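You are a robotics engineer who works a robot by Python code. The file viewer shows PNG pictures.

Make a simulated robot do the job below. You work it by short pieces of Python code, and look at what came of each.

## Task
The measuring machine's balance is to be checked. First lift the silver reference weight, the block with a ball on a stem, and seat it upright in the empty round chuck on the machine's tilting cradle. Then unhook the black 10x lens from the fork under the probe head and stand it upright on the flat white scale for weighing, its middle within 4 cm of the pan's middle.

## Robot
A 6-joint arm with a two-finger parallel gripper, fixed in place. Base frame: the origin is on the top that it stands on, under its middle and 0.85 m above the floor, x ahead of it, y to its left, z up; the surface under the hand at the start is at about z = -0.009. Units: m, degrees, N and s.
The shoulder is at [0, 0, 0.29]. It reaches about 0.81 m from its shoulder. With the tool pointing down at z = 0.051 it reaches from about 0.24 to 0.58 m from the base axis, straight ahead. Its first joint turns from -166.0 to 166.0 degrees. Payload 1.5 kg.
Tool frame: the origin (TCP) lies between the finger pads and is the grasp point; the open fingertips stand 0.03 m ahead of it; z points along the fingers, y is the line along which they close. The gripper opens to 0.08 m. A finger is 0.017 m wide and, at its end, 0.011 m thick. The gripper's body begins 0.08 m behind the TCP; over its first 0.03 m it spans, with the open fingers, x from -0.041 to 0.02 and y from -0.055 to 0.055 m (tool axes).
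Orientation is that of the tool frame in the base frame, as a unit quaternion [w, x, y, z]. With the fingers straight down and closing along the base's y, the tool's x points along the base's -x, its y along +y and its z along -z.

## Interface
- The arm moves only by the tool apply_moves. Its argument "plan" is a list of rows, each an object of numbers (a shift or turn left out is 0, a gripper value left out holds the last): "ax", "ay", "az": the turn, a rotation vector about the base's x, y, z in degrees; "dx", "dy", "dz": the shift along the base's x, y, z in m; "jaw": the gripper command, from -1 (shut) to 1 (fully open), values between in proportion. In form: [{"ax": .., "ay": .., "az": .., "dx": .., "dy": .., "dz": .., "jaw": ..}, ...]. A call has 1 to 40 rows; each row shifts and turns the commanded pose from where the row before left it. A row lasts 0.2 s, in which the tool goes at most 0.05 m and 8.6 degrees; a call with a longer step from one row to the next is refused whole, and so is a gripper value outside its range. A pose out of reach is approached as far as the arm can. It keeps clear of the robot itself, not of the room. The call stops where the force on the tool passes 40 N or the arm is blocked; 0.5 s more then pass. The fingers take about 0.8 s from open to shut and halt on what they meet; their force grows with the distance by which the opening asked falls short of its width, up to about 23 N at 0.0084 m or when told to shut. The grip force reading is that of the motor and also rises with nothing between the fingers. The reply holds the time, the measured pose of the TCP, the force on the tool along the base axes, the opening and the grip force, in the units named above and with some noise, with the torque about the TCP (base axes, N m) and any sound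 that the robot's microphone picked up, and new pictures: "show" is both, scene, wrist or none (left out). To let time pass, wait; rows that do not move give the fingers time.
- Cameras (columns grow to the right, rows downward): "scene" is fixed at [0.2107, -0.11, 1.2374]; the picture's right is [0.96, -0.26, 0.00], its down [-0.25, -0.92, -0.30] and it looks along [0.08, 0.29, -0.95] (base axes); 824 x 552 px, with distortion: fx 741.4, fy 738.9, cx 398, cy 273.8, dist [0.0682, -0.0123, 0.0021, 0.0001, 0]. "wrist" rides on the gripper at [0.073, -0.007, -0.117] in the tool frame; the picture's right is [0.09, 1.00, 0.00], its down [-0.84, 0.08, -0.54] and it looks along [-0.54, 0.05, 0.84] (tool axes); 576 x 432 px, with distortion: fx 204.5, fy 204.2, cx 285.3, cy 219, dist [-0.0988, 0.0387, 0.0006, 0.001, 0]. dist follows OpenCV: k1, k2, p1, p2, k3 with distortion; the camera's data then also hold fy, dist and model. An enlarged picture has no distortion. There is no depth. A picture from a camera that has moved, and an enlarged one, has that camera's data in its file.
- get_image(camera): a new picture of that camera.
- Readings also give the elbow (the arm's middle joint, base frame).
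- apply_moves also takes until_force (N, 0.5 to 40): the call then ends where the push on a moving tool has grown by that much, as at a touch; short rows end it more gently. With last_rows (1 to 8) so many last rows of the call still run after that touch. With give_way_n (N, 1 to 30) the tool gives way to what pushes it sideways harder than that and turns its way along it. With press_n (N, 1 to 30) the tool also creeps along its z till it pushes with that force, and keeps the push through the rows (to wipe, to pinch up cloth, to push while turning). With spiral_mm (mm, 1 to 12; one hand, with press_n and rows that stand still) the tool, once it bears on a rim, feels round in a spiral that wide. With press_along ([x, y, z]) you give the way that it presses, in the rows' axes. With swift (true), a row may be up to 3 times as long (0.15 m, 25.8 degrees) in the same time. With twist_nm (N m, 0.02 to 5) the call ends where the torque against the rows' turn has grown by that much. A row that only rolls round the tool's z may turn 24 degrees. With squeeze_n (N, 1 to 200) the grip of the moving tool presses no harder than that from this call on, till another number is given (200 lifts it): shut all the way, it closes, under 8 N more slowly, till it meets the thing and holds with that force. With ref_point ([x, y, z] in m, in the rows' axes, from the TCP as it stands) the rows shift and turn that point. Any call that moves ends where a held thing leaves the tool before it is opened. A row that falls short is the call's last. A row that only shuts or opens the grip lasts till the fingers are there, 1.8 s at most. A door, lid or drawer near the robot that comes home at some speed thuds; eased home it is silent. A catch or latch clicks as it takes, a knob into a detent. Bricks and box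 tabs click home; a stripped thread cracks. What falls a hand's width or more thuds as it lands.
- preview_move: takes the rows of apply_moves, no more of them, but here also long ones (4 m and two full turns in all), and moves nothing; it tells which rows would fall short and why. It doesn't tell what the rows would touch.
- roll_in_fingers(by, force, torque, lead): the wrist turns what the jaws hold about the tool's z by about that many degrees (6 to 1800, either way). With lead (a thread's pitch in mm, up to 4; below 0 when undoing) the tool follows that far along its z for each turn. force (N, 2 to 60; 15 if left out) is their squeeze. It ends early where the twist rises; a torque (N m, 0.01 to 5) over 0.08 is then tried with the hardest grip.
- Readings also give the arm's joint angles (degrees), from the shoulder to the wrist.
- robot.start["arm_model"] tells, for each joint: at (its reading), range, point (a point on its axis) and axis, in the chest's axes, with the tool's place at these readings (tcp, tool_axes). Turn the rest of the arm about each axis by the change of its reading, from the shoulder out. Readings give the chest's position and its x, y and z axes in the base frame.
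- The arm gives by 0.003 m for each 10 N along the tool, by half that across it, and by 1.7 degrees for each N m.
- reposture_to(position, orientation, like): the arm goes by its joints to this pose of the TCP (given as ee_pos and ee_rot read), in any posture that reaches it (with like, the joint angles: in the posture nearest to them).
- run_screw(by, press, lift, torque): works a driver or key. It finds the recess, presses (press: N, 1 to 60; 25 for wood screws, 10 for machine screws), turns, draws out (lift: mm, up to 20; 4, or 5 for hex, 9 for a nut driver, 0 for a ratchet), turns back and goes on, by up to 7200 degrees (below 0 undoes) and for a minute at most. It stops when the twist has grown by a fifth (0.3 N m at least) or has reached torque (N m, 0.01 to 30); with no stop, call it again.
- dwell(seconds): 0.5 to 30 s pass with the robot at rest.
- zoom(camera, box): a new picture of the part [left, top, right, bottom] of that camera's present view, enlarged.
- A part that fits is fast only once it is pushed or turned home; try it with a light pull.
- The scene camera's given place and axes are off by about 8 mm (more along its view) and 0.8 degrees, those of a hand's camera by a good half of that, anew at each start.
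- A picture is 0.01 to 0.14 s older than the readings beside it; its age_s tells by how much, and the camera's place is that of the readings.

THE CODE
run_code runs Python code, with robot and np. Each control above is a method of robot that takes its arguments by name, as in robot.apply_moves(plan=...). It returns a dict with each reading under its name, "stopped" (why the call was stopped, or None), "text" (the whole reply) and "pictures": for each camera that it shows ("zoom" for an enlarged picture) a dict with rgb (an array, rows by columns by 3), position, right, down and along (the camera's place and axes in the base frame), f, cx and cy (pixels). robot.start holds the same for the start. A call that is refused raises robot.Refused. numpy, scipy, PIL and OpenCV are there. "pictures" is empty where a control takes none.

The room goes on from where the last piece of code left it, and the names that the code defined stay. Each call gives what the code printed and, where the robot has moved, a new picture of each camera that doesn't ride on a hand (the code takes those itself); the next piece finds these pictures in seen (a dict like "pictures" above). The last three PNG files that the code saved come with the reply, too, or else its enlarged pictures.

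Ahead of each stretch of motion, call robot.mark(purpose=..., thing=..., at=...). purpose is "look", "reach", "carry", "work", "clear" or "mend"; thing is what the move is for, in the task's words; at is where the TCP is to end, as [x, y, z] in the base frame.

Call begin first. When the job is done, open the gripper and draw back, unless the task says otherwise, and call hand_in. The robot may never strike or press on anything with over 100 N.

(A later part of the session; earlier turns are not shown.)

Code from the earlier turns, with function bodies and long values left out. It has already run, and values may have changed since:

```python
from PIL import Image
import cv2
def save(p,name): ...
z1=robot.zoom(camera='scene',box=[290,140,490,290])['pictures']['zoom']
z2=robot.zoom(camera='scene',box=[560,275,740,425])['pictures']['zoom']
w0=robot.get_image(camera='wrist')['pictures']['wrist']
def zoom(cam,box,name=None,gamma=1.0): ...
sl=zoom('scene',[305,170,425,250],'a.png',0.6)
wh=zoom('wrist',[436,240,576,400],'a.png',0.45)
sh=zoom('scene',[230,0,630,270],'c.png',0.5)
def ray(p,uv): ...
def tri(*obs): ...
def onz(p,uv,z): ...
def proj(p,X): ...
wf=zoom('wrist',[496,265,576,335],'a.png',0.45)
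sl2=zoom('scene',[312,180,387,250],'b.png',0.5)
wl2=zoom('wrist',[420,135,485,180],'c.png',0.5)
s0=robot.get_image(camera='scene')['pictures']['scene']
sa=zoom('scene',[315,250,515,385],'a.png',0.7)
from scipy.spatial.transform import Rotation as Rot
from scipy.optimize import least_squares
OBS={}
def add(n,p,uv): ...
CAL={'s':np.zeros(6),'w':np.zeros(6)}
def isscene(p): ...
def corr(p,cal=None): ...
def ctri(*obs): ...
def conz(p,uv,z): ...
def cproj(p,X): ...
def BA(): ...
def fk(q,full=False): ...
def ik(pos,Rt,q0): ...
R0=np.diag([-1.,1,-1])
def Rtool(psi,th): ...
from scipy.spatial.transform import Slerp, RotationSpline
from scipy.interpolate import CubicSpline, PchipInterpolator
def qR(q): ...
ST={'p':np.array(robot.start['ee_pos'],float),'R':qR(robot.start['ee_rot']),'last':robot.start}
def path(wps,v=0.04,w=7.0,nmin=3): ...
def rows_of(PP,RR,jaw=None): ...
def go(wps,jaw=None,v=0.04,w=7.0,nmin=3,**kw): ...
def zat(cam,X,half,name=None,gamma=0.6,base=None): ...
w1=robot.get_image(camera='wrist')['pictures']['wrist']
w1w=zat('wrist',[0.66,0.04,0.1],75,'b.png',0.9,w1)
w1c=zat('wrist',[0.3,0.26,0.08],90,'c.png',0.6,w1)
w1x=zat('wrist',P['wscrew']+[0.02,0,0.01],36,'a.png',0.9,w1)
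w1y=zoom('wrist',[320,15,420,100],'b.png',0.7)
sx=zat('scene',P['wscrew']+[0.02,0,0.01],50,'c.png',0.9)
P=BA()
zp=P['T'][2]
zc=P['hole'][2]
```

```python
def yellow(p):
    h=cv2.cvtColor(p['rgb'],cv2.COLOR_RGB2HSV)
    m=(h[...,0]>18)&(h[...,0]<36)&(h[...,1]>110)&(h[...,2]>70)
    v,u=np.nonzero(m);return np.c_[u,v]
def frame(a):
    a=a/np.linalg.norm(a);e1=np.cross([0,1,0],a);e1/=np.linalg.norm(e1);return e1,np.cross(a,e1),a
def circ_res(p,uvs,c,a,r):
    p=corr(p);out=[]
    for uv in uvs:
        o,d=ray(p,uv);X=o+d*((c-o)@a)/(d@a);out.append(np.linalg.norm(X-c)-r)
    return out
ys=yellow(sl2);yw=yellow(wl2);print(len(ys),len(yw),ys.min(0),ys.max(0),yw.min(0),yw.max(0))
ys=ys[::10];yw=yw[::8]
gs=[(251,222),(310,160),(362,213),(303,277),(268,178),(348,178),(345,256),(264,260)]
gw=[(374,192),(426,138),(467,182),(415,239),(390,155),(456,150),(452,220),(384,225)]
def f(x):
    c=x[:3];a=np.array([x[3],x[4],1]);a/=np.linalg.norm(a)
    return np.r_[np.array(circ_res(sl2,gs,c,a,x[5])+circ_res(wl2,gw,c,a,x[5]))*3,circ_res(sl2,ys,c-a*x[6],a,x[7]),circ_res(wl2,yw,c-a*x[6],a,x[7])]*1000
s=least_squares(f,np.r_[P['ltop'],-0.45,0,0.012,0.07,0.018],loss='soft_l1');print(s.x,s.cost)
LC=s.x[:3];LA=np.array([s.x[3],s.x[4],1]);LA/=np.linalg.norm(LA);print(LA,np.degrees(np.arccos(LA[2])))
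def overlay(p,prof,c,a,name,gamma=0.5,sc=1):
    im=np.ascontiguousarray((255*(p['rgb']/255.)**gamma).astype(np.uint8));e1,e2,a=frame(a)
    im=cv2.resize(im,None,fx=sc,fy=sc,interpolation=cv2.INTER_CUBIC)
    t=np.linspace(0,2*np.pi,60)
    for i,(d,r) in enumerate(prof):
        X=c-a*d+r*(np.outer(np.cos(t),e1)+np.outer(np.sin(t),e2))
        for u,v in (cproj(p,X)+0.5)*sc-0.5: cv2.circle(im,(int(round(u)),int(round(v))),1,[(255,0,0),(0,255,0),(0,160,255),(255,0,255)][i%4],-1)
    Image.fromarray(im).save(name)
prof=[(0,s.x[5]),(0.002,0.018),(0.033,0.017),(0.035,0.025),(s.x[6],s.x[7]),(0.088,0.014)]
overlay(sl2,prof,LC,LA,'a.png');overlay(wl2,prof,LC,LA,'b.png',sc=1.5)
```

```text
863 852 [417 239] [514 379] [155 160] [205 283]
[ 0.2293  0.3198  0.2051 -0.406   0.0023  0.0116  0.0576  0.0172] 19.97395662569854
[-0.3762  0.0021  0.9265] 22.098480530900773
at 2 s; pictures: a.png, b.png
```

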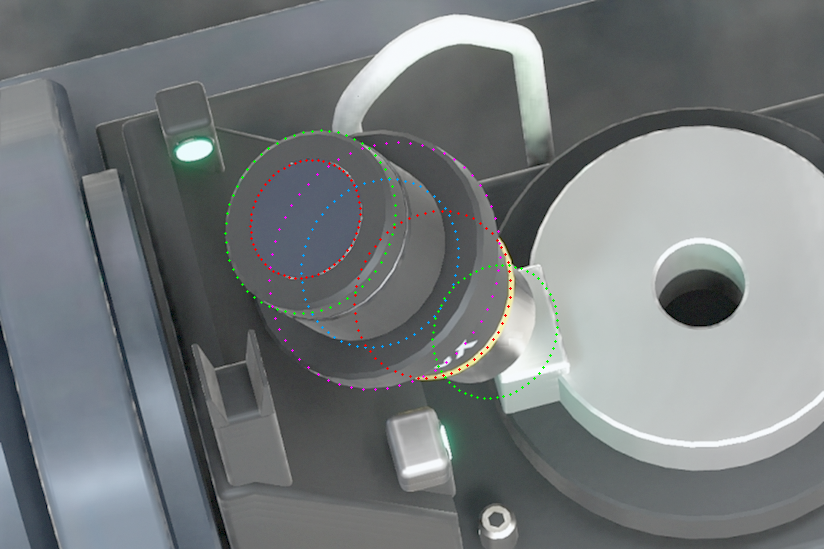

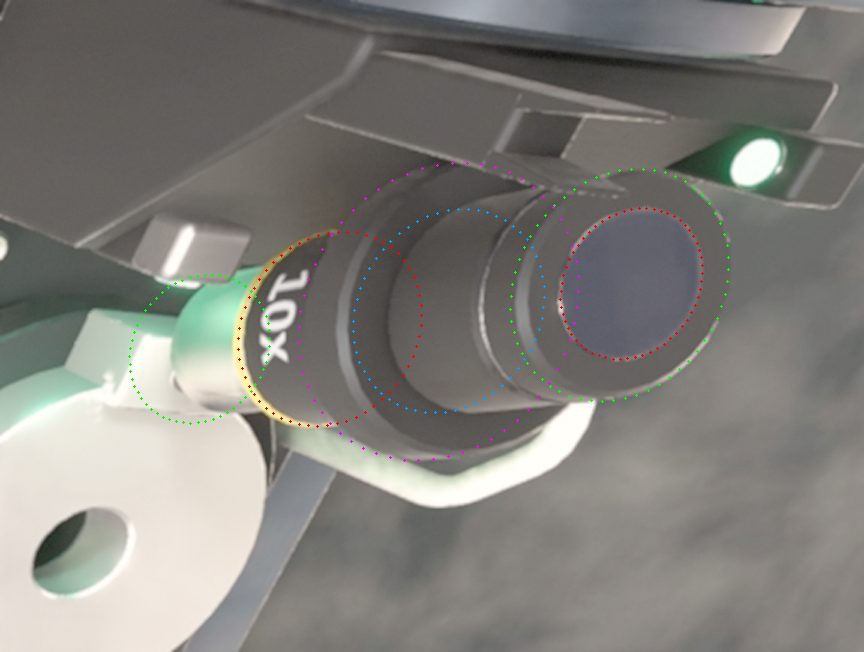

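```python
LPROF=[(0,0.0165),(0.002,0.018),(0.008,0.018),(0.009,0.0168),(0.0259,0.0168),(0.026,0.024),(0.028,0.025),(0.035,0.025),(0.0351,0.018),(0.058,0.0175),(0.061,0.014),(0.075,0.014),(0.088,0.009)]
def lenspts(c,a):
    e1,e2,a=frame(a);t=np.linspace(0,2*np.pi,48,endpoint=False);pr=np.array(LPROF)
    ds=np.unique(np.r_[pr[:,0],np.arange(0,pr[-1,0],0.003)])
    return np.vstack([c-a*d+np.interp(d,pr[:,0],pr[:,1])*(np.outer(np.cos(t),e1)+np.outer(np.sin(t),e2)) for d in ds])
def boxpts(lo,hi,s=0.003):
    g=[np.linspace(l,h,max(2,int((h-l)/s)+1)) for l,h in zip(lo,hi)];return np.stack(np.meshgrid(*g),-1).reshape(-1,3)
def boxd(X,lo,hi):
    lo=np.array(lo);hi=np.array(hi);q=np.abs(X-(lo+hi)/2)-(hi-lo)/2
    return np.linalg.norm(np.maximum(q,0),axis=1)+np.minimum(q.max(1),0)
H=P['hole'].copy()
def mirror(X): Y=X.copy();Y[:,0]=2*H[0]-Y[:,0];return Y
OB={'postL':boxpts([0.202,0.283,0.17],[0.2145,0.296,0.2245]),'ledL':boxpts([0.206,0.348,0.16],[0.218,0.362,0.191]),'sensor':boxpts([0.234,0.284,0.135],[0.247,0.297,0.153])}
OB['postR']=mirror(OB['postL']);OB['ledR']=mirror(OB['ledL'])
OB['clamps']=np.vstack([boxpts(H+[0.0305,-0.0115,0],H+[0.045,0.0115,0.0055]),mirror(boxpts(H+[0.0305,-0.0115,0],H+[0.045,0.0115,0.0055]))])
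def hand_clear(pos,R,op,obs):
    out={}
    for n,X in obs.items():
        Y=(X-pos)@R;Ya=Y.copy();Ya[:,1]=abs(Ya[:,1])
        out['fing-'+n]=min(boxd(Ya,[-0.0085,op/2,0],[0.0085,op/2+0.012,0.03]).min(),boxd(Ya,[-0.011,op/2,-0.08],[0.011,op/2+0.017,0.0]).min())
        out['body-'+n]=boxd(Y,[-0.043,-0.06,-0.2],[0.025,0.06,-0.078]).min()
        out['cam-'+n]=boxd(Y,[0.02,-0.032,-0.16],[0.1,0.02,-0.105]).min()
    return out
th=17
for ps in range(0,181,10):
    R=Rtool(ps,th);pos=H+[0,0,0.018]-R[:,2]*0.019
    obs=dict(OB,lens=lenspts(LC,LA))
    o=hand_clear(pos,R,0.066,obs)
    Rz=Rot.from_euler('z',ps,degrees=True).as_matrix()
    Y=(obs['lens']-H)@Rz;o['block-lens']=boxd(Y,[-0.023,-0.028,0.006],[0.023,0.028,0.2]).min()
    Y=(obs['clamps']-H)@Rz;o['plate-clamp']=boxd(Y,[-0.0205,-0.0205,0],[0.0205,0.0205,0.2]).min()
    q,e=ik(pos,R,[-50,30,0,90,-20,50,40-ps])
    print(ps,[(k,round(v*1000,1)) for k,v in sorted(o.items(),key=lambda kv:kv[1])[:5]],q.round(),round(e,4))
```

```text
0 [('cam-postL', np.float64(8.7)), ('plate-clamp', np.float64(10.0)), ('block-lens', np.float64(12.5)), ('body-lens', np.float64(13.4)), ('fing-lens', np.float64(25.3))] [-54.  29.   0. 104. -34.  45.  58.] 0.0
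10 [('cam-postL', np.float64(7.2)), ('plate-clamp', np.float64(7.5)), ('block-lens', np.float64(12.2)), ('body-lens', np.float64(13.0)), ('fing-lens', np.float64(20.3))] [-53.  28.   0. 106. -31.  41.  48.] 0.0
20 [('plate-clamp', np.float64(4.3)), ('cam-postL', np.float64(6.7)), ('block-lens', np.float64(10.3)), ('body-lens', np.float64(11.4)), ('fing-lens', np.float64(13.2))] [-51.  27.   0. 108. -26.  37.  35.] 0.0
30 [('plate-clamp', np.float64(2.6)), ('block-lens', np.float64(6.8)), ('fing-lens', np.float64(7.0)), ('cam-postL', np.float64(7.1)), ('body-lens', np.float64(10.0))] [-49.  26.   0. 109. -20.  34.  20.] 0.0
40 [('fing-lens', np.float64(0.9)), ('plate-clamp', np.float64(1.8)), ('block-lens', np.float64(2.3)), ('fing-clamps', np.float64(7.9)), ('body-lens', np.float64(10.2))] [-48.  25.   0. 110. -13.  32.   3.] 0.0
50 [('fing-lens', np.float64(-6.0)), ('block-lens', np.float64(-0.2)), ('plate-clamp', np.float64(1.8)), ('fing-clamps', np.float64(4.7)), ('body-lens', np.float64(11.3))] [-46.  25.   0. 110.  -5.  32. -15.] 0.0
60 [('fing-lens', np.float64(-8.4)), ('block-lens', np.float64(0.6)), ('fing-clamps', np.float64(0.9)), ('plate-clamp', np.float64(2.6)), ('body-lens', np.float64(13.5))] [-44.  26.   0. 110.   1.  33. -33.] 0.0
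70 [('fing-lens', np.float64(-8.5)), ('fing-clamps', np.float64(-0.2)), ('block-lens', np.float64(4.2)), ('plate-clamp', np.float64(4.3)), ('body-lens', np.float64(16.3))] [-42.  26.   0. 109.   6.  36. -49.] 0.0
80 [('fing-lens', np.float64(-8.4)), ('fing-clamps', np.float64(-0.3)), ('block-lens', np.float64(6.6)), ('plate-clamp', np.float64(7.5)), ('fing-sensor', np.float64(17.2))] [-41.  27.   0. 107.   9.  40. -65.] 0.0
90 [('fing-lens', np.float64(-8.0)), ('fing-clamps', np.float64(-0.1)), ('block-lens', np.float64(7.5)), ('plate-clamp', np.float64(10.0)), ('fing-sensor', np.float64(11.8))] [-39.  29.   0. 104.  10.  44. -78.] 0.0
100 [('fing-lens', np.float64(-5.9)), ('fing-clamps', np.float64(-0.3)), ('block-lens', np.float64(7.2)), ('plate-clamp', np.float64(7.5)), ('fing-sensor', np.float64(12.6))] [-38.  30.   0. 102.  10.  49. -91.] 0.0
110 [('fing-lens', np.float64(-5.1)), ('fing-clamps', np.float64(-0.2)), ('plate-clamp', np.float64(4.3)), ('block-lens', np.float64(5.3)), ('fing-sensor', np.float64(14.1))] [ -38.   32.    0.   98.    8.   54. -102.] 0.0
120 [('fing-lens', np.float64(-0.1)), ('fing-clamps', np.float64(0.9)), ('block-lens', np.float64(1.9)), ('plate-clamp', np.float64(2.6)), ('fing-sensor', np.float64(14.6))] [ -37.   34.    0.   95.    6.   60. -113.] 0.0
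130 [('block-lens', np.float64(-0.4)), ('plate-clamp', np.float64(1.8)), ('fing-clamps', np.float64(4.7)), ('fing-lens', np.float64(6.6)), ('fing-sensor', np.float64(18.3))] [ -37.   36.    0.   91.    3.   65. -123.] 0.0
140 [('block-lens', np.float64(1.0)), ('plate-clamp', np.float64(1.8)), ('fing-clamps', np.float64(7.9)), ('cam-postR', np.float64(10.0)), ('fing-lens', np.float64(12.5))] [ -37.   38.    0.   87.   -0.   70. -133.] 0.0
150 [('plate-clamp', np.float64(2.6)), ('block-lens', np.float64(5.2)), ('cam-postR', np.float64(7.1)), ('fing-clamps', np.float64(12.9)), ('fing-lens', np.float64(18.5))] [ -38.   40.    0.   84.   -4.   75. -142.] 0.0
160 [('plate-clamp', np.float64(4.3)), ('cam-postR', np.float64(6.7)), ('block-lens', np.float64(9.2)), ('fing-clamps', np.float64(18.4)), ('fing-lens', np.float64(24.5))] [ -39.   42.    0.   80.   -7.   80. -152.] 0.0
170 [('cam-postR', np.float64(7.2)), ('plate-clamp', np.float64(7.5)), ('block-lens', np.float64(11.6)), ('fing-clamps', np.float64(23.8)), ('fing-lens', np.float64(30.5))] [ -39.   44.    0.   76.  -11.   85. -161.] 0.0
180 [('plate-clamp', np.float64(10.0)), ('cam-postR', np.float64(10.2)), ('block-lens', np.float64(12.5)), ('fing-clamps', np.float64(29.1)), ('fing-lens', np.float64(36.2))] [ -40.   46.    0.   73.  -15.   89. -170.] 0.0
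at 2 s; pictures: none, as the robot has not moved
```

```python
r=ST['last'];Rn=qR(r['ee_rot']);pn=np.array(r['ee_pos'])
sc=zat('scene',pn+Rn@[0.03,0,-0.11],75,None)
def drawbox(im,p,pos,R,lo,hi,col,s=1,off=(0,0)):
    C=np.array([[x,y,z] for x in (lo[0],hi[0]) for y in (lo[1],hi[1]) for z in (lo[2],hi[2])])
    U=((cproj(p,pos+C@R.T)-off+0.5)*s).astype(int)
    for i in range(8):
        for b in (1,2,4):
            if not i&b: cv2.line(im,tuple(map(int,U[i])),tuple(map(int,U[i|b])),col,1)
im=np.ascontiguousarray((255*(sc['rgb']/255.)**0.6).astype(np.uint8))
drawbox(im,sc,pn,Rn,[0.02,-0.032,-0.16],[0.1,0.02,-0.105],(255,0,0))
Image.fromarray(im).save('a.png')
im=cv2.resize((255*(s0['rgb'][410:520,290:470]/255.)**0.6).astype(np.uint8),None,fx=5,fy=5,interpolation=cv2.INTER_CUBIC)
drawbox(im,s0,np.array(robot.start['ee_pos']),R0,[0.02,-0.032,-0.16],[0.1,0.02,-0.105],(255,0,0),5,(290,410))
Image.fromarray(im).save('b.png')
for th in (13,14,15,16,17):
    R=Rtool(0,th);pos=np.array([0.6342,0.01,0.0955])-R[:,2]*0.02
    print(th,pos,ik(pos,R,r['joint angles']),ik(pos+[0,0,0.06],R,r['joint angles']))
```

```text
13 [0.6297 0.01   0.115 ] (array([ -0.9823,  75.0342,   0.    ,  21.9445, -24.1008,  82.9873,
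       -22.8213]), np.float64(4.097755155296592e-09)) (array([ -0.9819,  74.1007,   0.    ,  11.849 , -29.1637,  95.7346,
       -27.9409]), np.float64(0.021796237122544124))
14 [0.6294 0.01   0.1149] (array([ -0.9896,  71.7161,   0.    ,  28.9577, -21.9965,  77.1059,
       -20.6557]), np.float64(2.1217087920634545e-09)) (array([ -0.989 ,  74.1051,   0.    ,  11.8491, -29.1288,  95.6082,
       -27.8773]), np.float64(0.004437867894850316))
15 [0.629  0.01   0.1148] (array([ -0.9969,  69.4391,   0.    ,  33.8342, -20.4859,  72.6547,
       -19.0837]), np.float64(3.3532853253001093e-09)) (array([ -0.9965,  68.3522,   0.    ,  23.815 , -25.4903,  86.5571,
       -24.171 ]), np.float64(1.4796436450817332e-09))
16 [0.6287 0.01   0.1147] (array([ -1.0042,  67.6081,   0.    ,  37.8061, -19.2319,  68.8058,
       -17.7652]), np.float64(4.427704246569109e-13)) (array([ -1.004 ,  65.3239,   0.    ,  30.1711, -23.4583,  81.0783,
       -22.0794]), np.float64(1.4383268845020585e-13))
17 [0.6284 0.01   0.1146] (array([ -1.0117,  66.0456,   0.    ,  41.2411, -18.1324,  65.3113,
       -16.597 ]), np.float64(1.157895108352152e-09)) (array([ -1.0114,  63.122 ,   0.    ,  34.8343, -21.9362,  76.7555,
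       -20.4975]), np.float64(8.558119930560643e-13))
at 2 s; pictures: a.png, b.png
```

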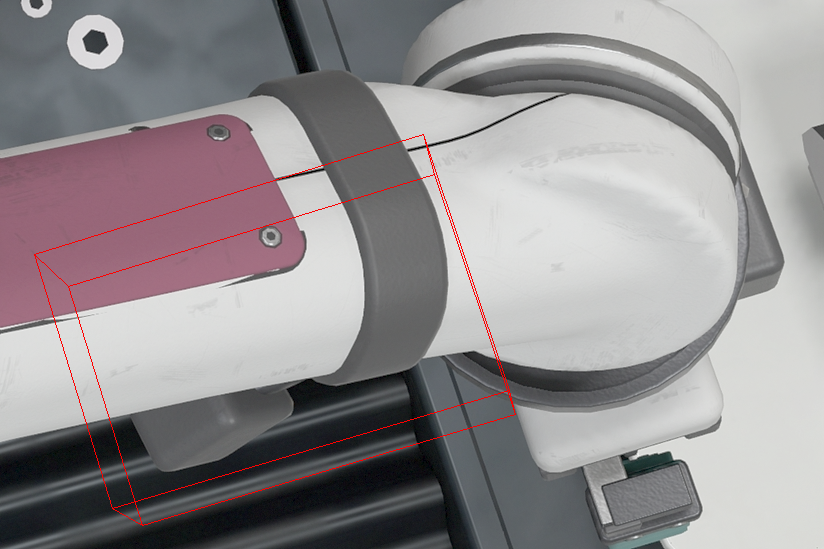

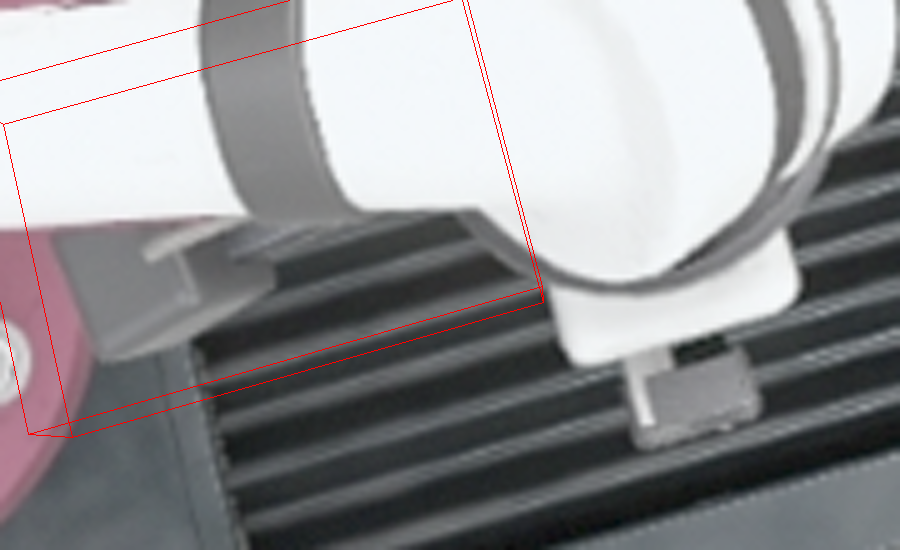

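```python
RW=Rtool(0,16);WG=np.array([0.6342,0.010,0.0955])-RW[:,2]*0.019
robot.mark(purpose='reach',thing='silver reference weight',at=WG.tolist())
r=go([(WG-RW[:,2]*0.075,RW),(WG,RW)],v=0.032)
w2=robot.get_image(camera='wrist')['pictures']['wrist'];save(w2,'a.png')
w2w=zat('wrist',[0.634,0.01,0.105],110,'b.png',0.8,w2)
w2x=zat('wrist',[0.625,0.01,0.085],60,'c.png',0.8,w2)
```

```text
t: 4.9
ee_pos: [0.6282, 0.0104, 0.1161]
ee_rot: [0.139, 0.001, 0.99, 0.001]
ft_force: [0.7, -0.4, -1.1]
wrist_torque: [0.02, 0.02, 0.02]
opening: 0.08
grasp_force: 0.0
joint angles: [-1.0, 67.5, 0.0, 37.5, -19.3, 69.4, -18.0]
elbow: [0.2859, 0.0042, 0.3829]
joints allow a turn about the tool's z of: [190.0, -150.0]
chest position: [0.0004, 0.0003, 0.2908]
chest axes: [[1.0, 0.0, 0.0], [0.0, 1.0, 0.0], [0.0, 0.0, 1.0]]
cmd [0.629  0.01   0.1138] rot err [ 0.1295  0.0154 -0.0976]
at 5 s; pictures: scene, a.png, b.png, c.png
```

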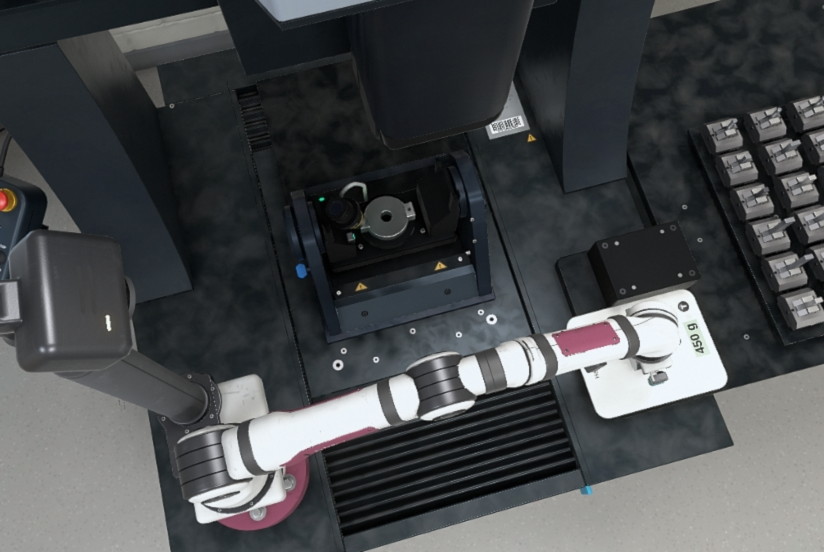

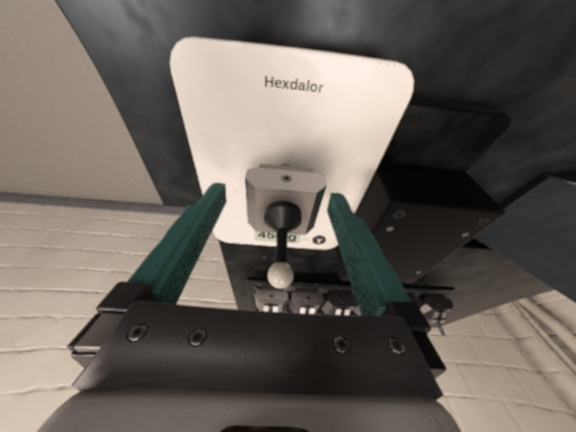

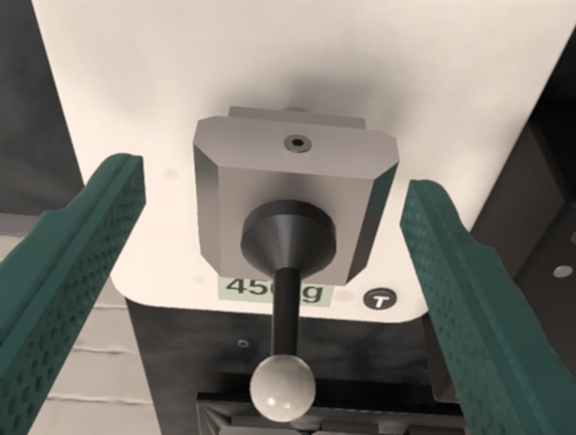

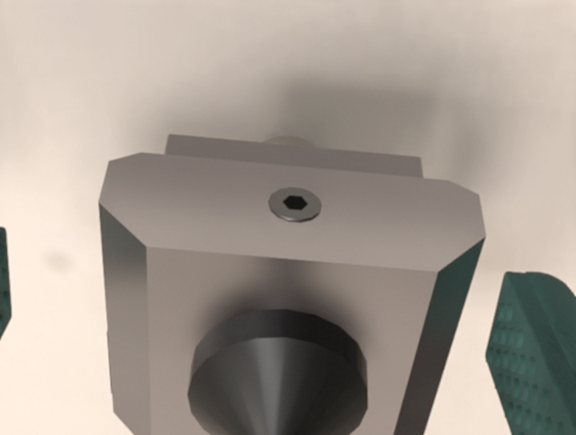

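```python
for n,b in [('ball',(282.5,388)),('T',(380.5,299)),('wscrew',(297.5,143)),('ring',(243,343)),('b1',(563,271.5))]:
    print(n,cproj(w2w,P[n]),b);add(n,w2w,b)
for n,a,b,c in [('t1',(363,401),(216,156),(147,246)),('t2',(287,196),(392,171),(438,271)),('t3',(258,167),(422,152),(486,236)),('t4',(348,460),(185,103),(109,162)),('t5',(244,179),(422,122),(479,195)),('t6',(329,430),(219,83),(170,134)),('t7',(252,226),(386,97),(420,157))]:
    add(n,sx,a);add(n,w1x,b);add(n,w2x,c)
P=BA()
for n in ['hole','ball','T','ltop','wscrew','t1','t2','t3','t4','t5','t6','t7']: print(n,P[n],ctri(*OBS[n])[1])
r=ST['last'];Rn=qR(r['ee_rot']);pn=np.array(r['ee_pos'])
for y in (-0.04,0.04):
    print(cproj(w2w,[pn+Rn@[x,y,0.03] for x in (0.0085,-0.0085)]))
print('peg',[conz(w2x,(290,136),z) for z in (0.053,0.055,0.058,0.061)])
print(robot.get_image(camera='wrist')['text'])
```

```text
ball [[283.85   392.9882]] (282.5, 388)
T [[382.0313 299.0352]] (380.5, 299)
wscrew [[298.6441 139.252 ]] (297.5, 143)
ring [[243.2461 344.3868]] (243, 343)
b1 [[570.9829 272.4186]] (563, 271.5)
cost 22.077203074092985 {'s': array([-0.0026,  0.0019,  0.0012, -0.0127,  0.0016, -0.0008]), 'w': array([ 0.0005, -0.0045,  0.0074, -0.0003,  0.0012, -0.0055])}
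hole [0.3082 0.3235 0.1054] [0.0001, 0.0001]
ball [0.6399 0.0095 0.1475] [0.0002, 0.0002, 0.0001, 0.0001, 0.0001, 0.0001]
T [0.7436 0.0641 0.044 ] [0.0001, 0.0003, 0.0002, 0.0001]
ltop [0.2303 0.322  0.1939] [0.0001, 0.0001]
wscrew [0.616  0.0092 0.0863] [0.0002, 0.0001, 0.0001, 0.0001, 0.0002, 0.0]
t1 [ 0.617  -0.0111  0.0976] [0.0001, 0.0001, 0.0]
t2 [0.617  0.03   0.0974] [0.0001, 0.0001, 0.0001]
t3 [0.6163 0.0376 0.0899] [0.0001, 0.0002, 0.0002]
t4 [ 0.617  -0.0194  0.0789] [0.0001, 0.0001, 0.0001]
t5 [0.6169 0.0379 0.0784] [0.0002, 0.0003, 0.0003]
t6 [ 0.6203 -0.0116  0.0653] [0.0002, 0.0001, 0.0002]
t7 [0.6195 0.03   0.0661] [0.0, 0.0001, 0.0001]
[[161.5772 161.4863]
 [163.9145 212.235 ]]
[[430.333  185.7109]
 [417.512  233.8025]]
peg [array([0.6267, 0.0087, 0.053 ]), array([0.6253, 0.0086, 0.055 ]), array([0.6233, 0.0085, 0.058 ]), array([0.6214, 0.0084, 0.061 ])]
taken
at 5 s; pictures: none, as the robot has not moved
```

```python
fl=zoom('wrist',[185,170,245,215],'a.png',0.7);fr=zoom('wrist',[310,180,370,225],'b.png',0.7)
sg=zat('scene',pn+Rn@[0.0,0,-0.09],62,'c.png',0.8)
```

```text
at 5 s; pictures: a.png, b.png, c.png
```

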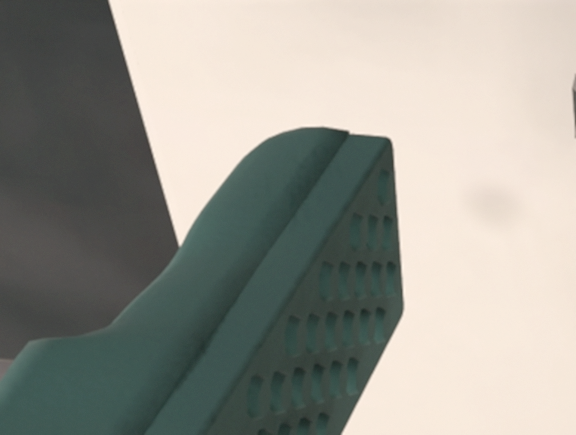

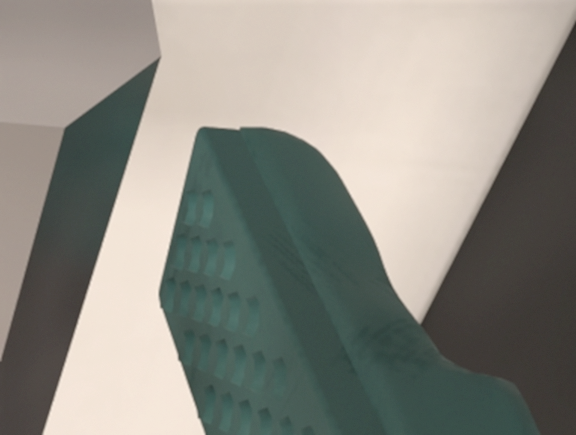

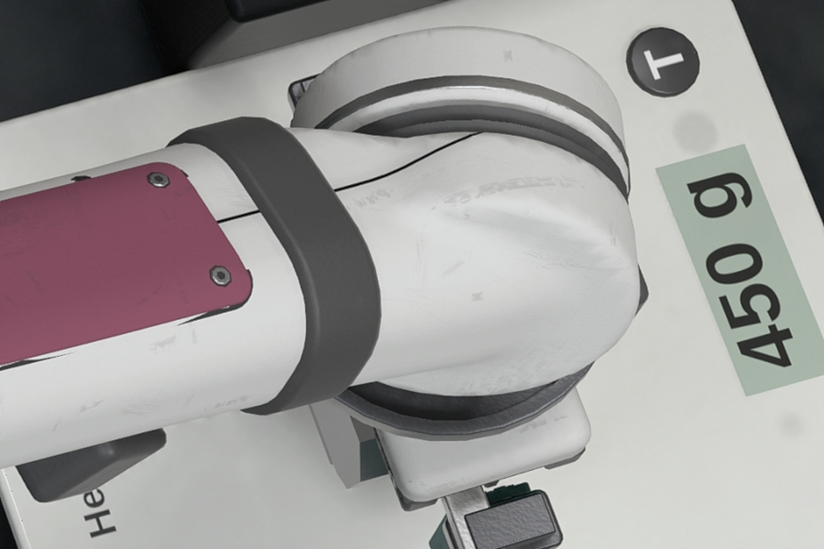

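```python
print(w2['position'],fl['position'],Rn.T@(w2['position']-pn),Rn.T@np.stack([w2['right'],w2['down'],w2['along']],1))
print(R0.T@(w0['position']-robot.start['ee_pos']),R0.T@np.stack([w0['right'],w0['down'],w0['along']],1))
CT=np.array([0.073,-0.007,-0.117]);CR=Rot.from_matrix([Rn.T@np.stack([w2['right'],w2['down'],w2['along']],1),R0.T@np.stack([w0['right'],w0['down'],w0['along']],1)]).mean().as_matrix()
def toolof(p):
    R=np.stack([p['right'],p['down'],p['along']],1)@CR.T;return p['position']-R@CT,R
print(toolof(w2)[0],toolof(w0)[0],toolof(w1)[0])
KN=[(fl,(391,139),[0.008,-0.04,0.03]),(fl,(404,310),[-0.008,-0.04,0.03]),(fr,(199,127),[0.008,0.04,0.03]),(fr,(159,294),[-0.008,0.04,0.03])]
def BA(wk=0.0007):
    names=[n for n in OBS if len(OBS[n])>1]
    def res(x):
        cal={'s':x[:6],'w':x[6:12]}
        r=list(x[:3]/[0.005,0.005,0.009])+list(x[3:6]/np.radians(0.5))+list(x[6:9]/[0.004,0.004,0.006])+list(x[9:12]/np.radians(0.3))
        P={}
        for n in names:
            ob=[(corr(p,cal),uv) for p,uv in OBS[n]]
            X,_=tri(*ob);P[n]=X
            for p,uv in ob:
                o,d=ray(p,uv);v=X-o;L=np.linalg.norm(v)
                r+=list(np.cross(v,d)/(0.0003*L if isscene(p) else 0.0007*L+0.0002))
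        for p,uv,Y in KN:
            t,R=toolof(p);o,d=ray(corr(p,cal),uv);r+=list(np.cross(t+R@Y-o,d)/wk)
        zs=[P['s%d'%i][2] for i in range(1,7)];r+=list((zs-np.mean(zs))/0.001)
        zs=[P['b%d'%i][2] for i in range(1,5)];r+=list((zs-np.mean(zs))/0.001)
        res.P=P
        return np.array(r)
    s=least_squares(res,np.zeros(12),x_scale=0.003)
    CAL['s']=s.x[:6];CAL['w']=s.x[6:]
    res(s.x);print('cost',s.cost,CAL,'sd',np.sqrt(np.diag(np.linalg.inv(s.jac.T@s.jac))))
    return res.P
P=BA()
for n in ['s1','s7','hole','ball','T','ltop','wscrew','t1','t2','t3','t4','t5','t6','t7']: print(n,P[n],ctri(*OBS[n])[1])
for p,uv,Y in KN:
    t,R=toolof(p);print(cproj(p,t+R@Y),uv,p['f'])
```

```text
[0.526  0.0028 0.2094] [0.526  0.0028 0.2094] [ 0.0725 -0.0076 -0.1178] [[ 0.0922 -0.8374 -0.5388]
 [ 0.9957  0.0769  0.0509]
 [-0.0012 -0.5413  0.8409]]
[ 0.0722 -0.0055 -0.1181] [[ 0.0912 -0.8361 -0.5409]
 [ 0.9959  0.0771  0.0488]
 [ 0.0008 -0.5431  0.8396]]
[0.6283 0.01   0.1169] [ 0.2363 -0.0526  0.4912] [ 0.47   -0.0112  0.3019]
cost 18.78904316783236 {'s': array([-0.0028, -0.0023,  0.003 , -0.0116,  0.0017, -0.0012]), 'w': array([ 0.0057, -0.0015,  0.007 , -0.0001,  0.0013, -0.0059])} sd [0.0026 0.0028 0.0011 0.0024 0.0021 0.0012 0.0004 0.0004 0.0011 0.0006
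 0.0005 0.0015]
s1 [0.1714 0.1308 0.0014] [0.0, 0.0]
s7 [ 0.3975  0.0631 -0.0046] [0.0003, 0.0003, 0.0003]
hole [0.3093 0.3278 0.1087] [0.0001, 0.0001]
ball [0.6402 0.0148 0.1504] [0.0002, 0.0002, 0.0002, 0.0002, 0.0, 0.0003]
T [0.7437 0.0694 0.0471] [0.0, 0.0002, 0.0002, 0.0]
ltop [0.2316 0.326  0.1972] [0.0001, 0.0001]
wscrew [0.6163 0.0145 0.0898] [0.0002, 0.0001, 0.0001, 0.0001, 0.0002, 0.0001]
t1 [ 0.6173 -0.0057  0.1009] [0.0, 0.0001, 0.0001]
t2 [0.6173 0.0352 0.1007] [0.0, 0.0002, 0.0001]
t3 [0.6166 0.0428 0.0932] [0.0002, 0.0002, 0.0002]
t4 [ 0.6174 -0.0139  0.0821] [0.0002, 0.0002, 0.0003]
t5 [0.6172 0.0431 0.0818] [0.0002, 0.0003, 0.0003]
t6 [ 0.6207 -0.0062  0.0687] [0.0003, 0.0001, 0.0003]
t7 [0.6198 0.0352 0.0697] [0.0001, 0.0001, 0.0002]
[[388.8295 135.1172]] (391, 139) 1872.6
[[400.7928 311.251 ]] (404, 310) 1872.6
[[203.4899 127.5091]] (199, 127) 1910.9
[[162.1226 297.8794]] (159, 294) 1910.9
at 5 s; pictures: none, as the robot has not moved
```

```python
WC=np.array([0.6403,0.0147,0.0875]);WG=WC-RW[:,2]*0.019
robot.mark(purpose='reach',thing='silver reference weight',at=WG.tolist())
ST['p']=np.array([0.6283,0.0102,0.1163])
r=go([(WG,RW)],jaw=0.75)
if np.linalg.norm(np.array(r['ee_pos'])-WG)<0.002:
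    r=robot.apply_moves(plan=[{'jaw':-1}]);ST['last']=r;print(r['text'])
w3=robot.get_image(camera='wrist')['pictures']['wrist']
w3w=zoom('wrist',[180,135,390,295],'a.png',0.8)
```

```text
t: 6.1
ee_pos: [0.6358, 0.0147, 0.1053]
ee_rot: [0.138, 0.001, 0.99, 0.002]
ft_force: [0.9, -0.3, -0.7]
wrist_torque: [-0.01, -0.04, -0.02]
opening: 0.07
grasp_force: 0.0
joint angles: [-1.4, 72.2, 0.0, 30.2, -20.5, 72.7, -18.7]
elbow: [0.2961, 0.0062, 0.3538]
joints allow a turn about the tool's z of: [190.0, -150.0]
chest position: [0.0004, 0.0003, 0.2908]
chest axes: [[1.0, 0.0, 0.0], [0.0, 1.0, 0.0], [0.0, 0.0, 1.0]]
cmd [0.6351 0.0147 0.1058] rot err [ 0.243   0.1289 -0.0816]
t: 7.2
ee_pos: [0.636, 0.0146, 0.1052]
ee_rot: [0.139, 0.0, 0.99, 0.001]
ft_force: [-0.4, 0.1, -0.2]
mean force: [0.06, -0.03, 0.05]
wrist_torque: [0.0, 0.01, 0.03]
opening: 0.0569
grasp_force: 23.0
joint angles: [-1.4, 71.7, 0.0, 31.3, -20.2, 71.6, -18.3]
elbow: [0.2913, 0.0072, 0.3576]
joints allow a turn about the tool's z of: [190.0, -150.0]
chest position: [0.0004, 0.0003, 0.2908]
chest axes: [[1.0, 0.0, 0.0], [0.0, 1.0, 0.0], [0.0, 0.0, 1.0]]
at 7 s; pictures: scene, a.png
```

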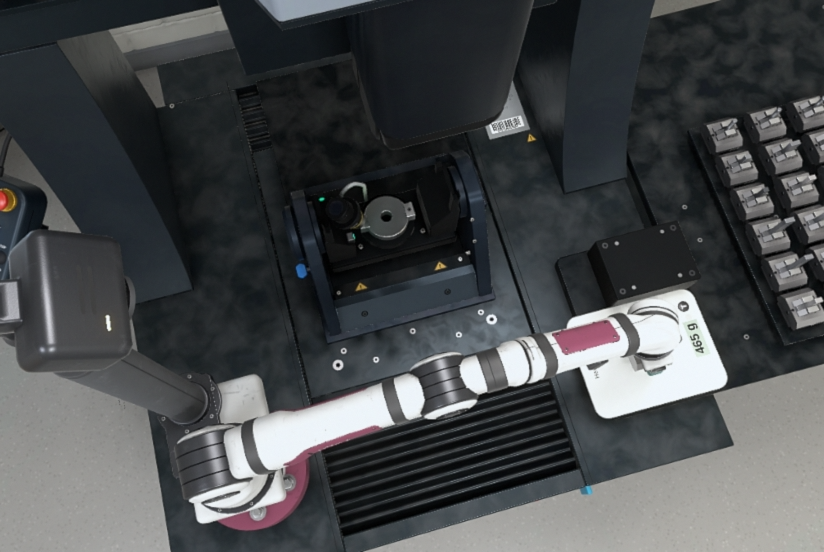

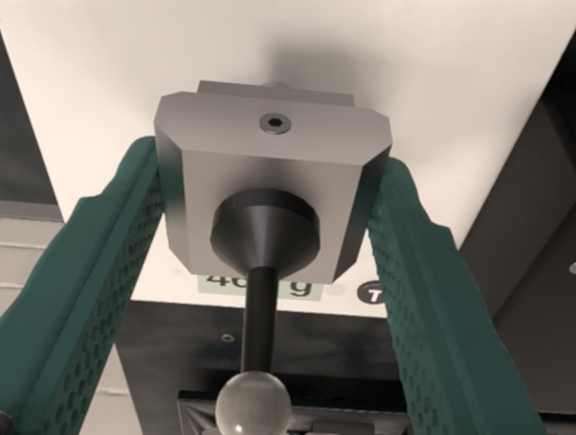

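```python
print([ (n,cproj(w3w,P[n])) for n in ['wscrew','ball','t1','t2']])
GP,GR=toolof(w3);print(GP)
WOFF=GR.T@(WC-GP)
robot.mark(purpose='carry',thing='silver reference weight',at=[0.305,0.328,0.145])
r=go([((0.625,0.016,0.155),RW),((0.50,0.06,0.195),RW),((0.345,0.15,0.2),RW),((0.305,0.245,0.198),RW)],v=0.035)
w4=robot.get_image(camera='wrist')['pictures']['wrist'];Image.fromarray((255*(w4['rgb']/255.)**0.6).astype(np.uint8)).save('a.png')
w4w=zoom('wrist',[180,135,390,295],'b.png',0.8)
w4c=zat('wrist',[0.285,0.325,0.125],90,'c.png',0.55,w4)
```

```text
[('wscrew', array([[276.7489, 122.9938]])), ('ball', array([[255.9019, 412.3454]])), ('t1', array([[184.3175, 149.37  ]])), ('t2', array([[365.0601, 164.8321]]))]
[0.6357 0.0141 0.106 ]
t: 10.6
ee_pos: [0.307, 0.2462, 0.1982]
ee_rot: [0.139, 0.0, 0.99, 0.0]
ft_force: [-1.6, 0.2, -4.8]
wrist_torque: [0.01, 0.02, -0.02]
opening: 0.0569
grasp_force: 22.9
joint angles: [-45.1, 16.2, 0.0, 113.6, -29.9, 46.6, 45.6]
elbow: [0.0781, 0.0794, 0.5696]
joints allow a turn about the tool's z of: [120.0, -210.0]
chest position: [0.0004, 0.0003, 0.2908]
chest axes: [[1.0, 0.0, 0.0], [0.0, 1.0, 0.0], [0.0, 0.0, 1.0]]
cmd [0.305 0.245 0.198] rot err [0.     0.0154 0.    ]
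at 11 s; pictures: scene, a.png, b.png, c.png
```

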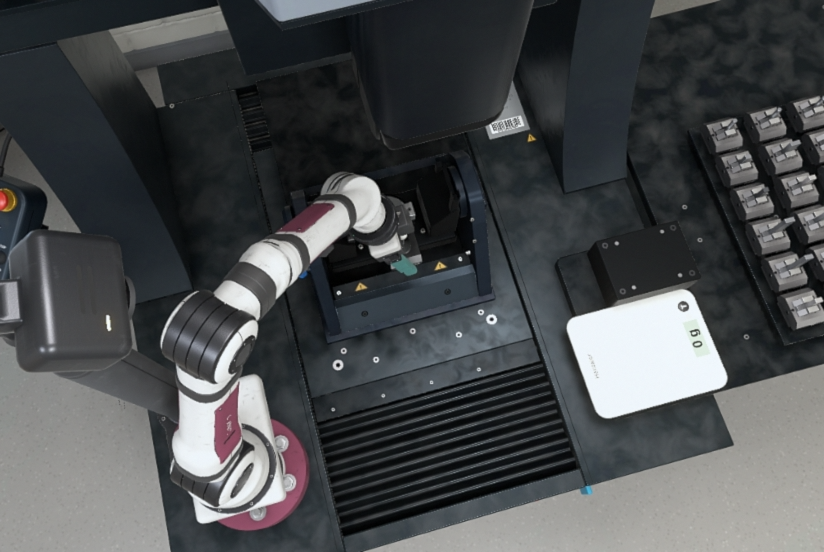

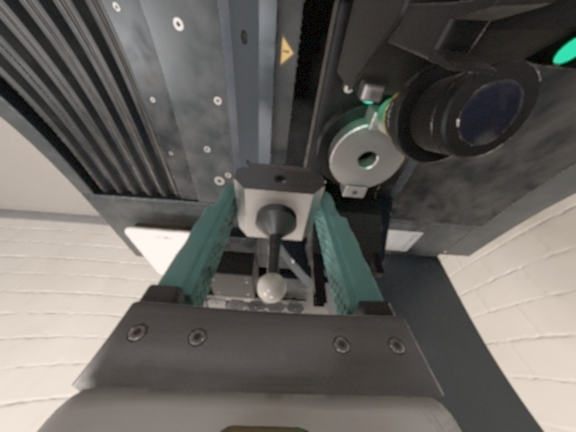

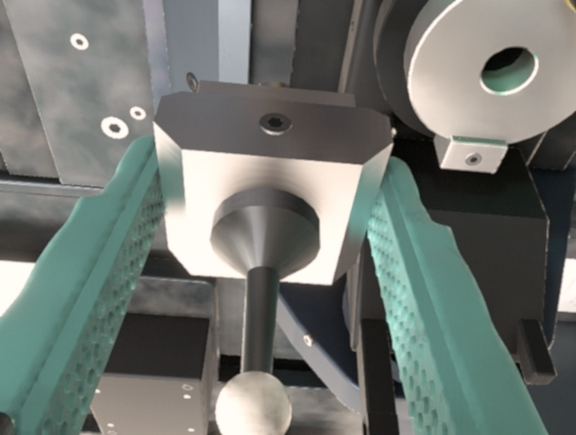

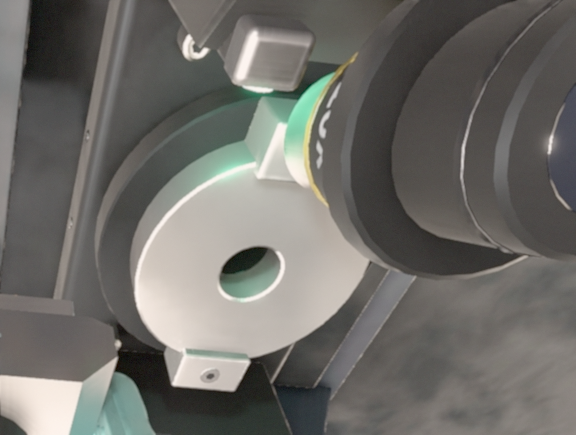

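```python
for n,p,b in [('hole',w4c,(252.5,273)),('cscrew',w4c,(210,376)),('s5',w4w,(79.5,42)),('s6',w4w,(138,113.5)),('s12',w4w,(114.5,127.5)),('f2',w4w,(308.5,340.5))]:
    print(n,cproj(p,P[n]),b);add(n,p,b)
P=BA()
for n in ['s1','s7','hole','cscrew','ball','T','ltop','wscrew']: print(n,P[n],ctri(*OBS[n])[1])
w4l=zoom('wrist',[365,15,576,175],'a.png',0.5)
sp_=zoom('scene',[545,275,755,425],'b.png',1.0)
sw=zoom('scene',[290,150,470,290],'c.png',0.7)
```

```text
hole [[242.4483 272.4065]] (252.5, 273)
cscrew [[202.6465 374.2391]] (210, 376)
s5 [[73.3165 41.035 ]] (79.5, 42)
s6 [[132.7066 112.4259]] (138, 113.5)
s12 [[109.2998 127.64  ]] (114.5, 127.5)
f2 [[301.4855 339.4748]] (308.5, 340.5)
cost 46.76606646802046 {'s': array([-0.0019,  0.001 ,  0.0019, -0.007 ,  0.0018,  0.0032]), 'w': array([ 0.0054, -0.0021,  0.0088, -0.0002,  0.0029, -0.0002])} sd [0.0025 0.0026 0.001  0.0021 0.002  0.0007 0.0004 0.0004 0.001  0.0006
 0.0004 0.0008]
s1 [ 0.1724  0.1345 -0.0036] [0.0001, 0.0001]
s7 [ 0.3986  0.0649 -0.0068] [0.0004, 0.0005, 0.0003]
hole [0.3119 0.332  0.105 ] [0.0005, 0.0005, 0.0006]
cscrew [0.3504 0.3306 0.1114] [0.0003, 0.0003, 0.0005]
ball [0.6417 0.0149 0.1484] [0.0001, 0.0004, 0.0003, 0.0004, 0.0001, 0.0004]
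T [0.7458 0.0697 0.0448] [0.0001, 0.0005, 0.0004, 0.0002]
ltop [0.2337 0.3289 0.1954] [0.0003, 0.0003]
wscrew [0.6179 0.015  0.0873] [0.0002, 0.0001, 0.0002, 0.0001, 0.0002, 0.0003]
at 11 s; pictures: a.png, b.png, c.png
```

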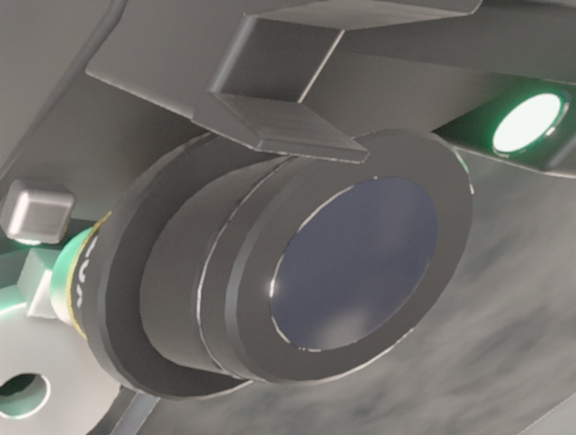

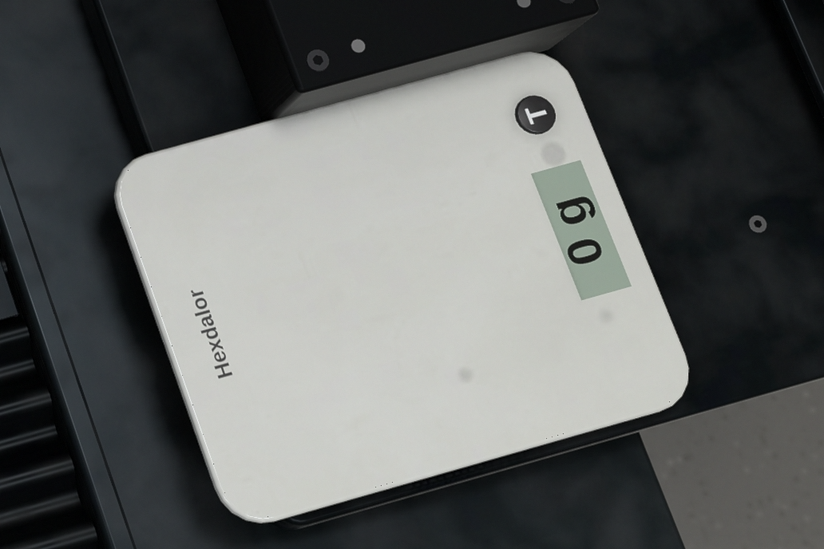

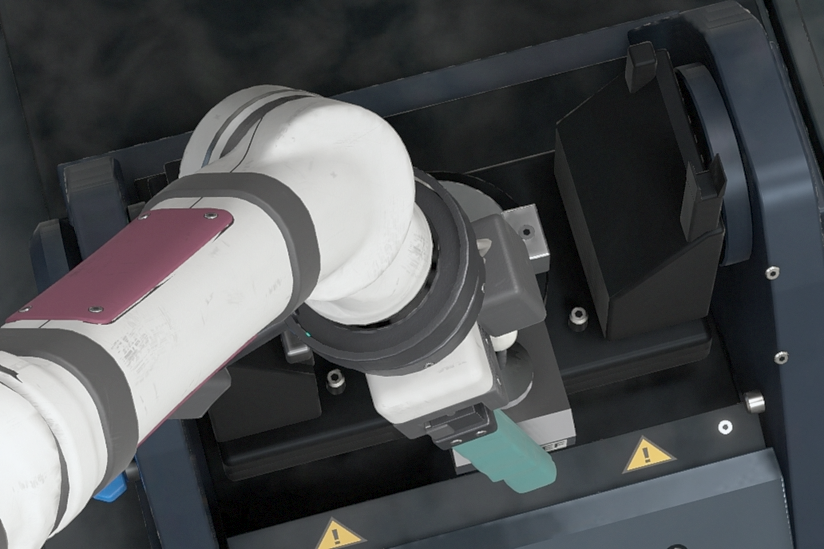

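```python
add('led',w4l,(527.5,123));add('post',w4l,(366,155));add('post',sl2,(252,331));add('post',wl2,(416,128))
def vkey(p): return tuple(np.round(p['position'],4))
def corr(p,cal=None):
    cal=cal or CAL
    c=cal['s'] if isscene(p) else cal['w']+cal.get(vkey(p),0)
    R=np.stack([p['right'],p['down'],p['along']],1)
    R2=R@Rot.from_rotvec(c[3:]).as_matrix()
    q=dict(p)
    q['position']=np.array(p['position'])+R@c[:3];q['right'],q['down'],q['along']=R2.T
    return q
def BA(wk=0.0005):
    names=[n for n in OBS if len(OBS[n])>1]
    keys=sorted({vkey(p) for n in names for p,uv in OBS[n] if not isscene(p)})
    def loc(p,uv):
        R=np.stack([p['right'],p['down'],p['along']],1);return np.linalg.solve(R,ray(p,uv)[1])
    views={('s' if isscene(p) else vkey(p)):p for n in names for p,uv in OBS[n]}
    L={n:[('s' if isscene(p) else vkey(p),loc(p,uv)) for p,uv in OBS[n]] for n in names}
    def mk(x):
        cal={'s':x[:6],'w':x[6:12]}
        for i,k in enumerate(keys): cal[k]=x[12+6*i:18+6*i]
        return cal
    def res(x):
        cal=mk(x)
        r=list(x[:3]/[0.005,0.005,0.009])+list(x[3:6]/np.radians(0.5))+list(x[6:9]/[0.004,0.004,0.006])+list(x[9:12]/np.radians(0.3))
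        for k in keys: r+=list(cal[k]/np.r_[[0.0008]*3,[0.002]*3])
        V={}
        for k,p in views.items():
            q=corr(p,cal);V[k]=(q['position'],np.stack([q['right'],q['down'],q['along']],1))
        P={}
        for n in names:
            O=np.array([V[k][0] for k,d in L[n]]);D=np.array([V[k][1]@d for k,d in L[n]]);D/=np.linalg.norm(D,axis=1)[:,None]
            M=np.eye(3)-D[:,:,None]*D[:,None,:];iss=np.array([k=='s' for k,d in L[n]]);sg=np.ones(len(O))
            for it in range(2):
                Mw=M/sg[:,None,None]**2;X=np.linalg.solve(Mw.sum(0),np.einsum('nij,nj->i',Mw,O))
                Ln=np.linalg.norm(X-O,axis=1);sg=np.where(iss,0.0002*Ln,0.0005*Ln+0.0001)
            P[n]=X;r+=list((np.cross(X-O,D)/sg[:,None]).ravel())
        for p,uv,Y in KN:
            t,R=toolof(p);o,d=ray(corr(p,{'w':cal['w']}),uv);r+=list(np.cross(t+R@Y-o,d)/wk)
        zs=[P['s%d'%i][2] for i in range(1,7)];r+=list((zs-np.mean(zs))/0.001)
        zs=[P['b%d'%i][2] for i in range(1,5)];r+=list((zs-np.mean(zs))/0.001)
        res.P=P
        return np.array(r)
    s=least_squares(res,np.zeros(12+6*len(keys)),x_scale=0.003,loss='soft_l1',f_scale=2)
    CAL.clear();CAL.update(mk(s.x))
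    res(s.x);print('cost',s.cost)
    for k in CAL: print(np.array(k),CAL[k])
    return res.P
P=BA()
for n in ['s1','s7','s8','s9','hole','cscrew','post','led','ball','T','ltop','wscrew','t6','t7']: print(n,P[n],ctri(*OBS[n])[1])
gl=[(272,295),(290,238),(330,196),(390,177),(425,192),(438,228),(420,285),(375,330),(318,350),(283,335)]
def f(x):
    c=x[:3];a=np.array([x[3],x[4],1]);a/=np.linalg.norm(a)
    return np.r_[np.array(circ_res(sl2,gs,c,a,x[5])+circ_res(wl2,gw,c,a,x[5])+circ_res(w4l,gl,c,a,x[5]))*3,circ_res(sl2,ys,c-a*x[6],a,x[7]),circ_res(wl2,yw,c-a*x[6],a,x[7]),circ_res(w4c,y4,c-a*x[6],a,x[7])]*1000
y4=yellow(w4c)[::8];print(len(y4),y4.min(0),y4.max(0))
s=least_squares(f,np.r_[P['ltop'],-0.45,0,0.012,0.06,0.018],loss='soft_l1');print(s.x,s.cost)
LC=s.x[:3];LA=np.array([s.x[3],s.x[4],1]);LA/=np.linalg.norm(LA);print(LA,np.degrees(np.arccos(LA[2])))
prof=[(0,s.x[5]),(0.002,0.018),(0.026,0.0168),(0.028,0.025),(s.x[6],s.x[7]),(0.075,0.014)]
overlay(w4l,prof,LC,LA,'a.png',sc=1.5);overlay(wl2,prof,LC,LA,'b.png',sc=1.5)
```

```text
cost 20.535884295442166
s [-0.0028  0.0001 -0.0011 -0.0075  0.001   0.0029]
w [ 0.0056 -0.0012  0.0058  0.0008  0.0022 -0.0009]
[ 0.1632 -0.0595  0.6081] [-0.     -0.0002 -0.0009  0.0001  0.0009 -0.0002]
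[0.2041 0.239  0.2895] [-0.0006  0.0003  0.0002  0.0005 -0.0006  0.001 ]
[ 0.3709 -0.0177  0.3979] [ 0.0003 -0.0001  0.0011 -0.0001 -0.0005  0.0002]
[0.526  0.0028 0.2094] [ 0.0004 -0.0001 -0.0002 -0.0003  0.0003 -0.001 ]
s1 [ 0.1703  0.1343 -0.0006] [0.0001, 0.0001]
s7 [ 0.3974  0.0653 -0.0064] [0.0002, 0.0003, 0.0001]
s8 [0.2024 0.2416 0.0516] [0.0001, 0.0001]
s9 [0.4142 0.2447 0.0517] [0.0, 0.0002, 0.0002]
hole [0.3096 0.3311 0.1089] [0.0001, 0.0001, 0.0001]
cscrew [0.3481 0.3299 0.1151] [0.0001, 0.0001, 0.0001]
post [0.2157 0.3016 0.217 ] [0.0, 0.0001, 0.0001]
led [0.2143 0.3585 0.1757] [0.0001, 0.0002, 0.0002]
ball [0.6401 0.015  0.1507] [0.0001, 0.0001, 0.0001, 0.0001, 0.0001, 0.0001]
T [0.7441 0.0699 0.0472] [0.0001, 0.0003, 0.0002, 0.0002]
ltop [0.2315 0.3287 0.1988] [0.0001, 0.0001]
wscrew [0.6162 0.0151 0.0896] [0.0002, 0.0001, 0.0001, 0.0001, 0.0002, 0.0]
t6 [ 0.6204 -0.0056  0.0686] [0.0002, 0.0002, 0.0001]
t7 [0.6198 0.0359 0.0695] [0.0001, 0.0, 0.0]
66 [304  56] [353 202]
[ 0.2315  0.3293  0.1972 -0.409   0.0011  0.0118  0.058   0.0175] 27.52622600816047
[-0.3786  0.001   0.9256] 22.245601729350987
at 11 s; pictures: a.png, b.png
```

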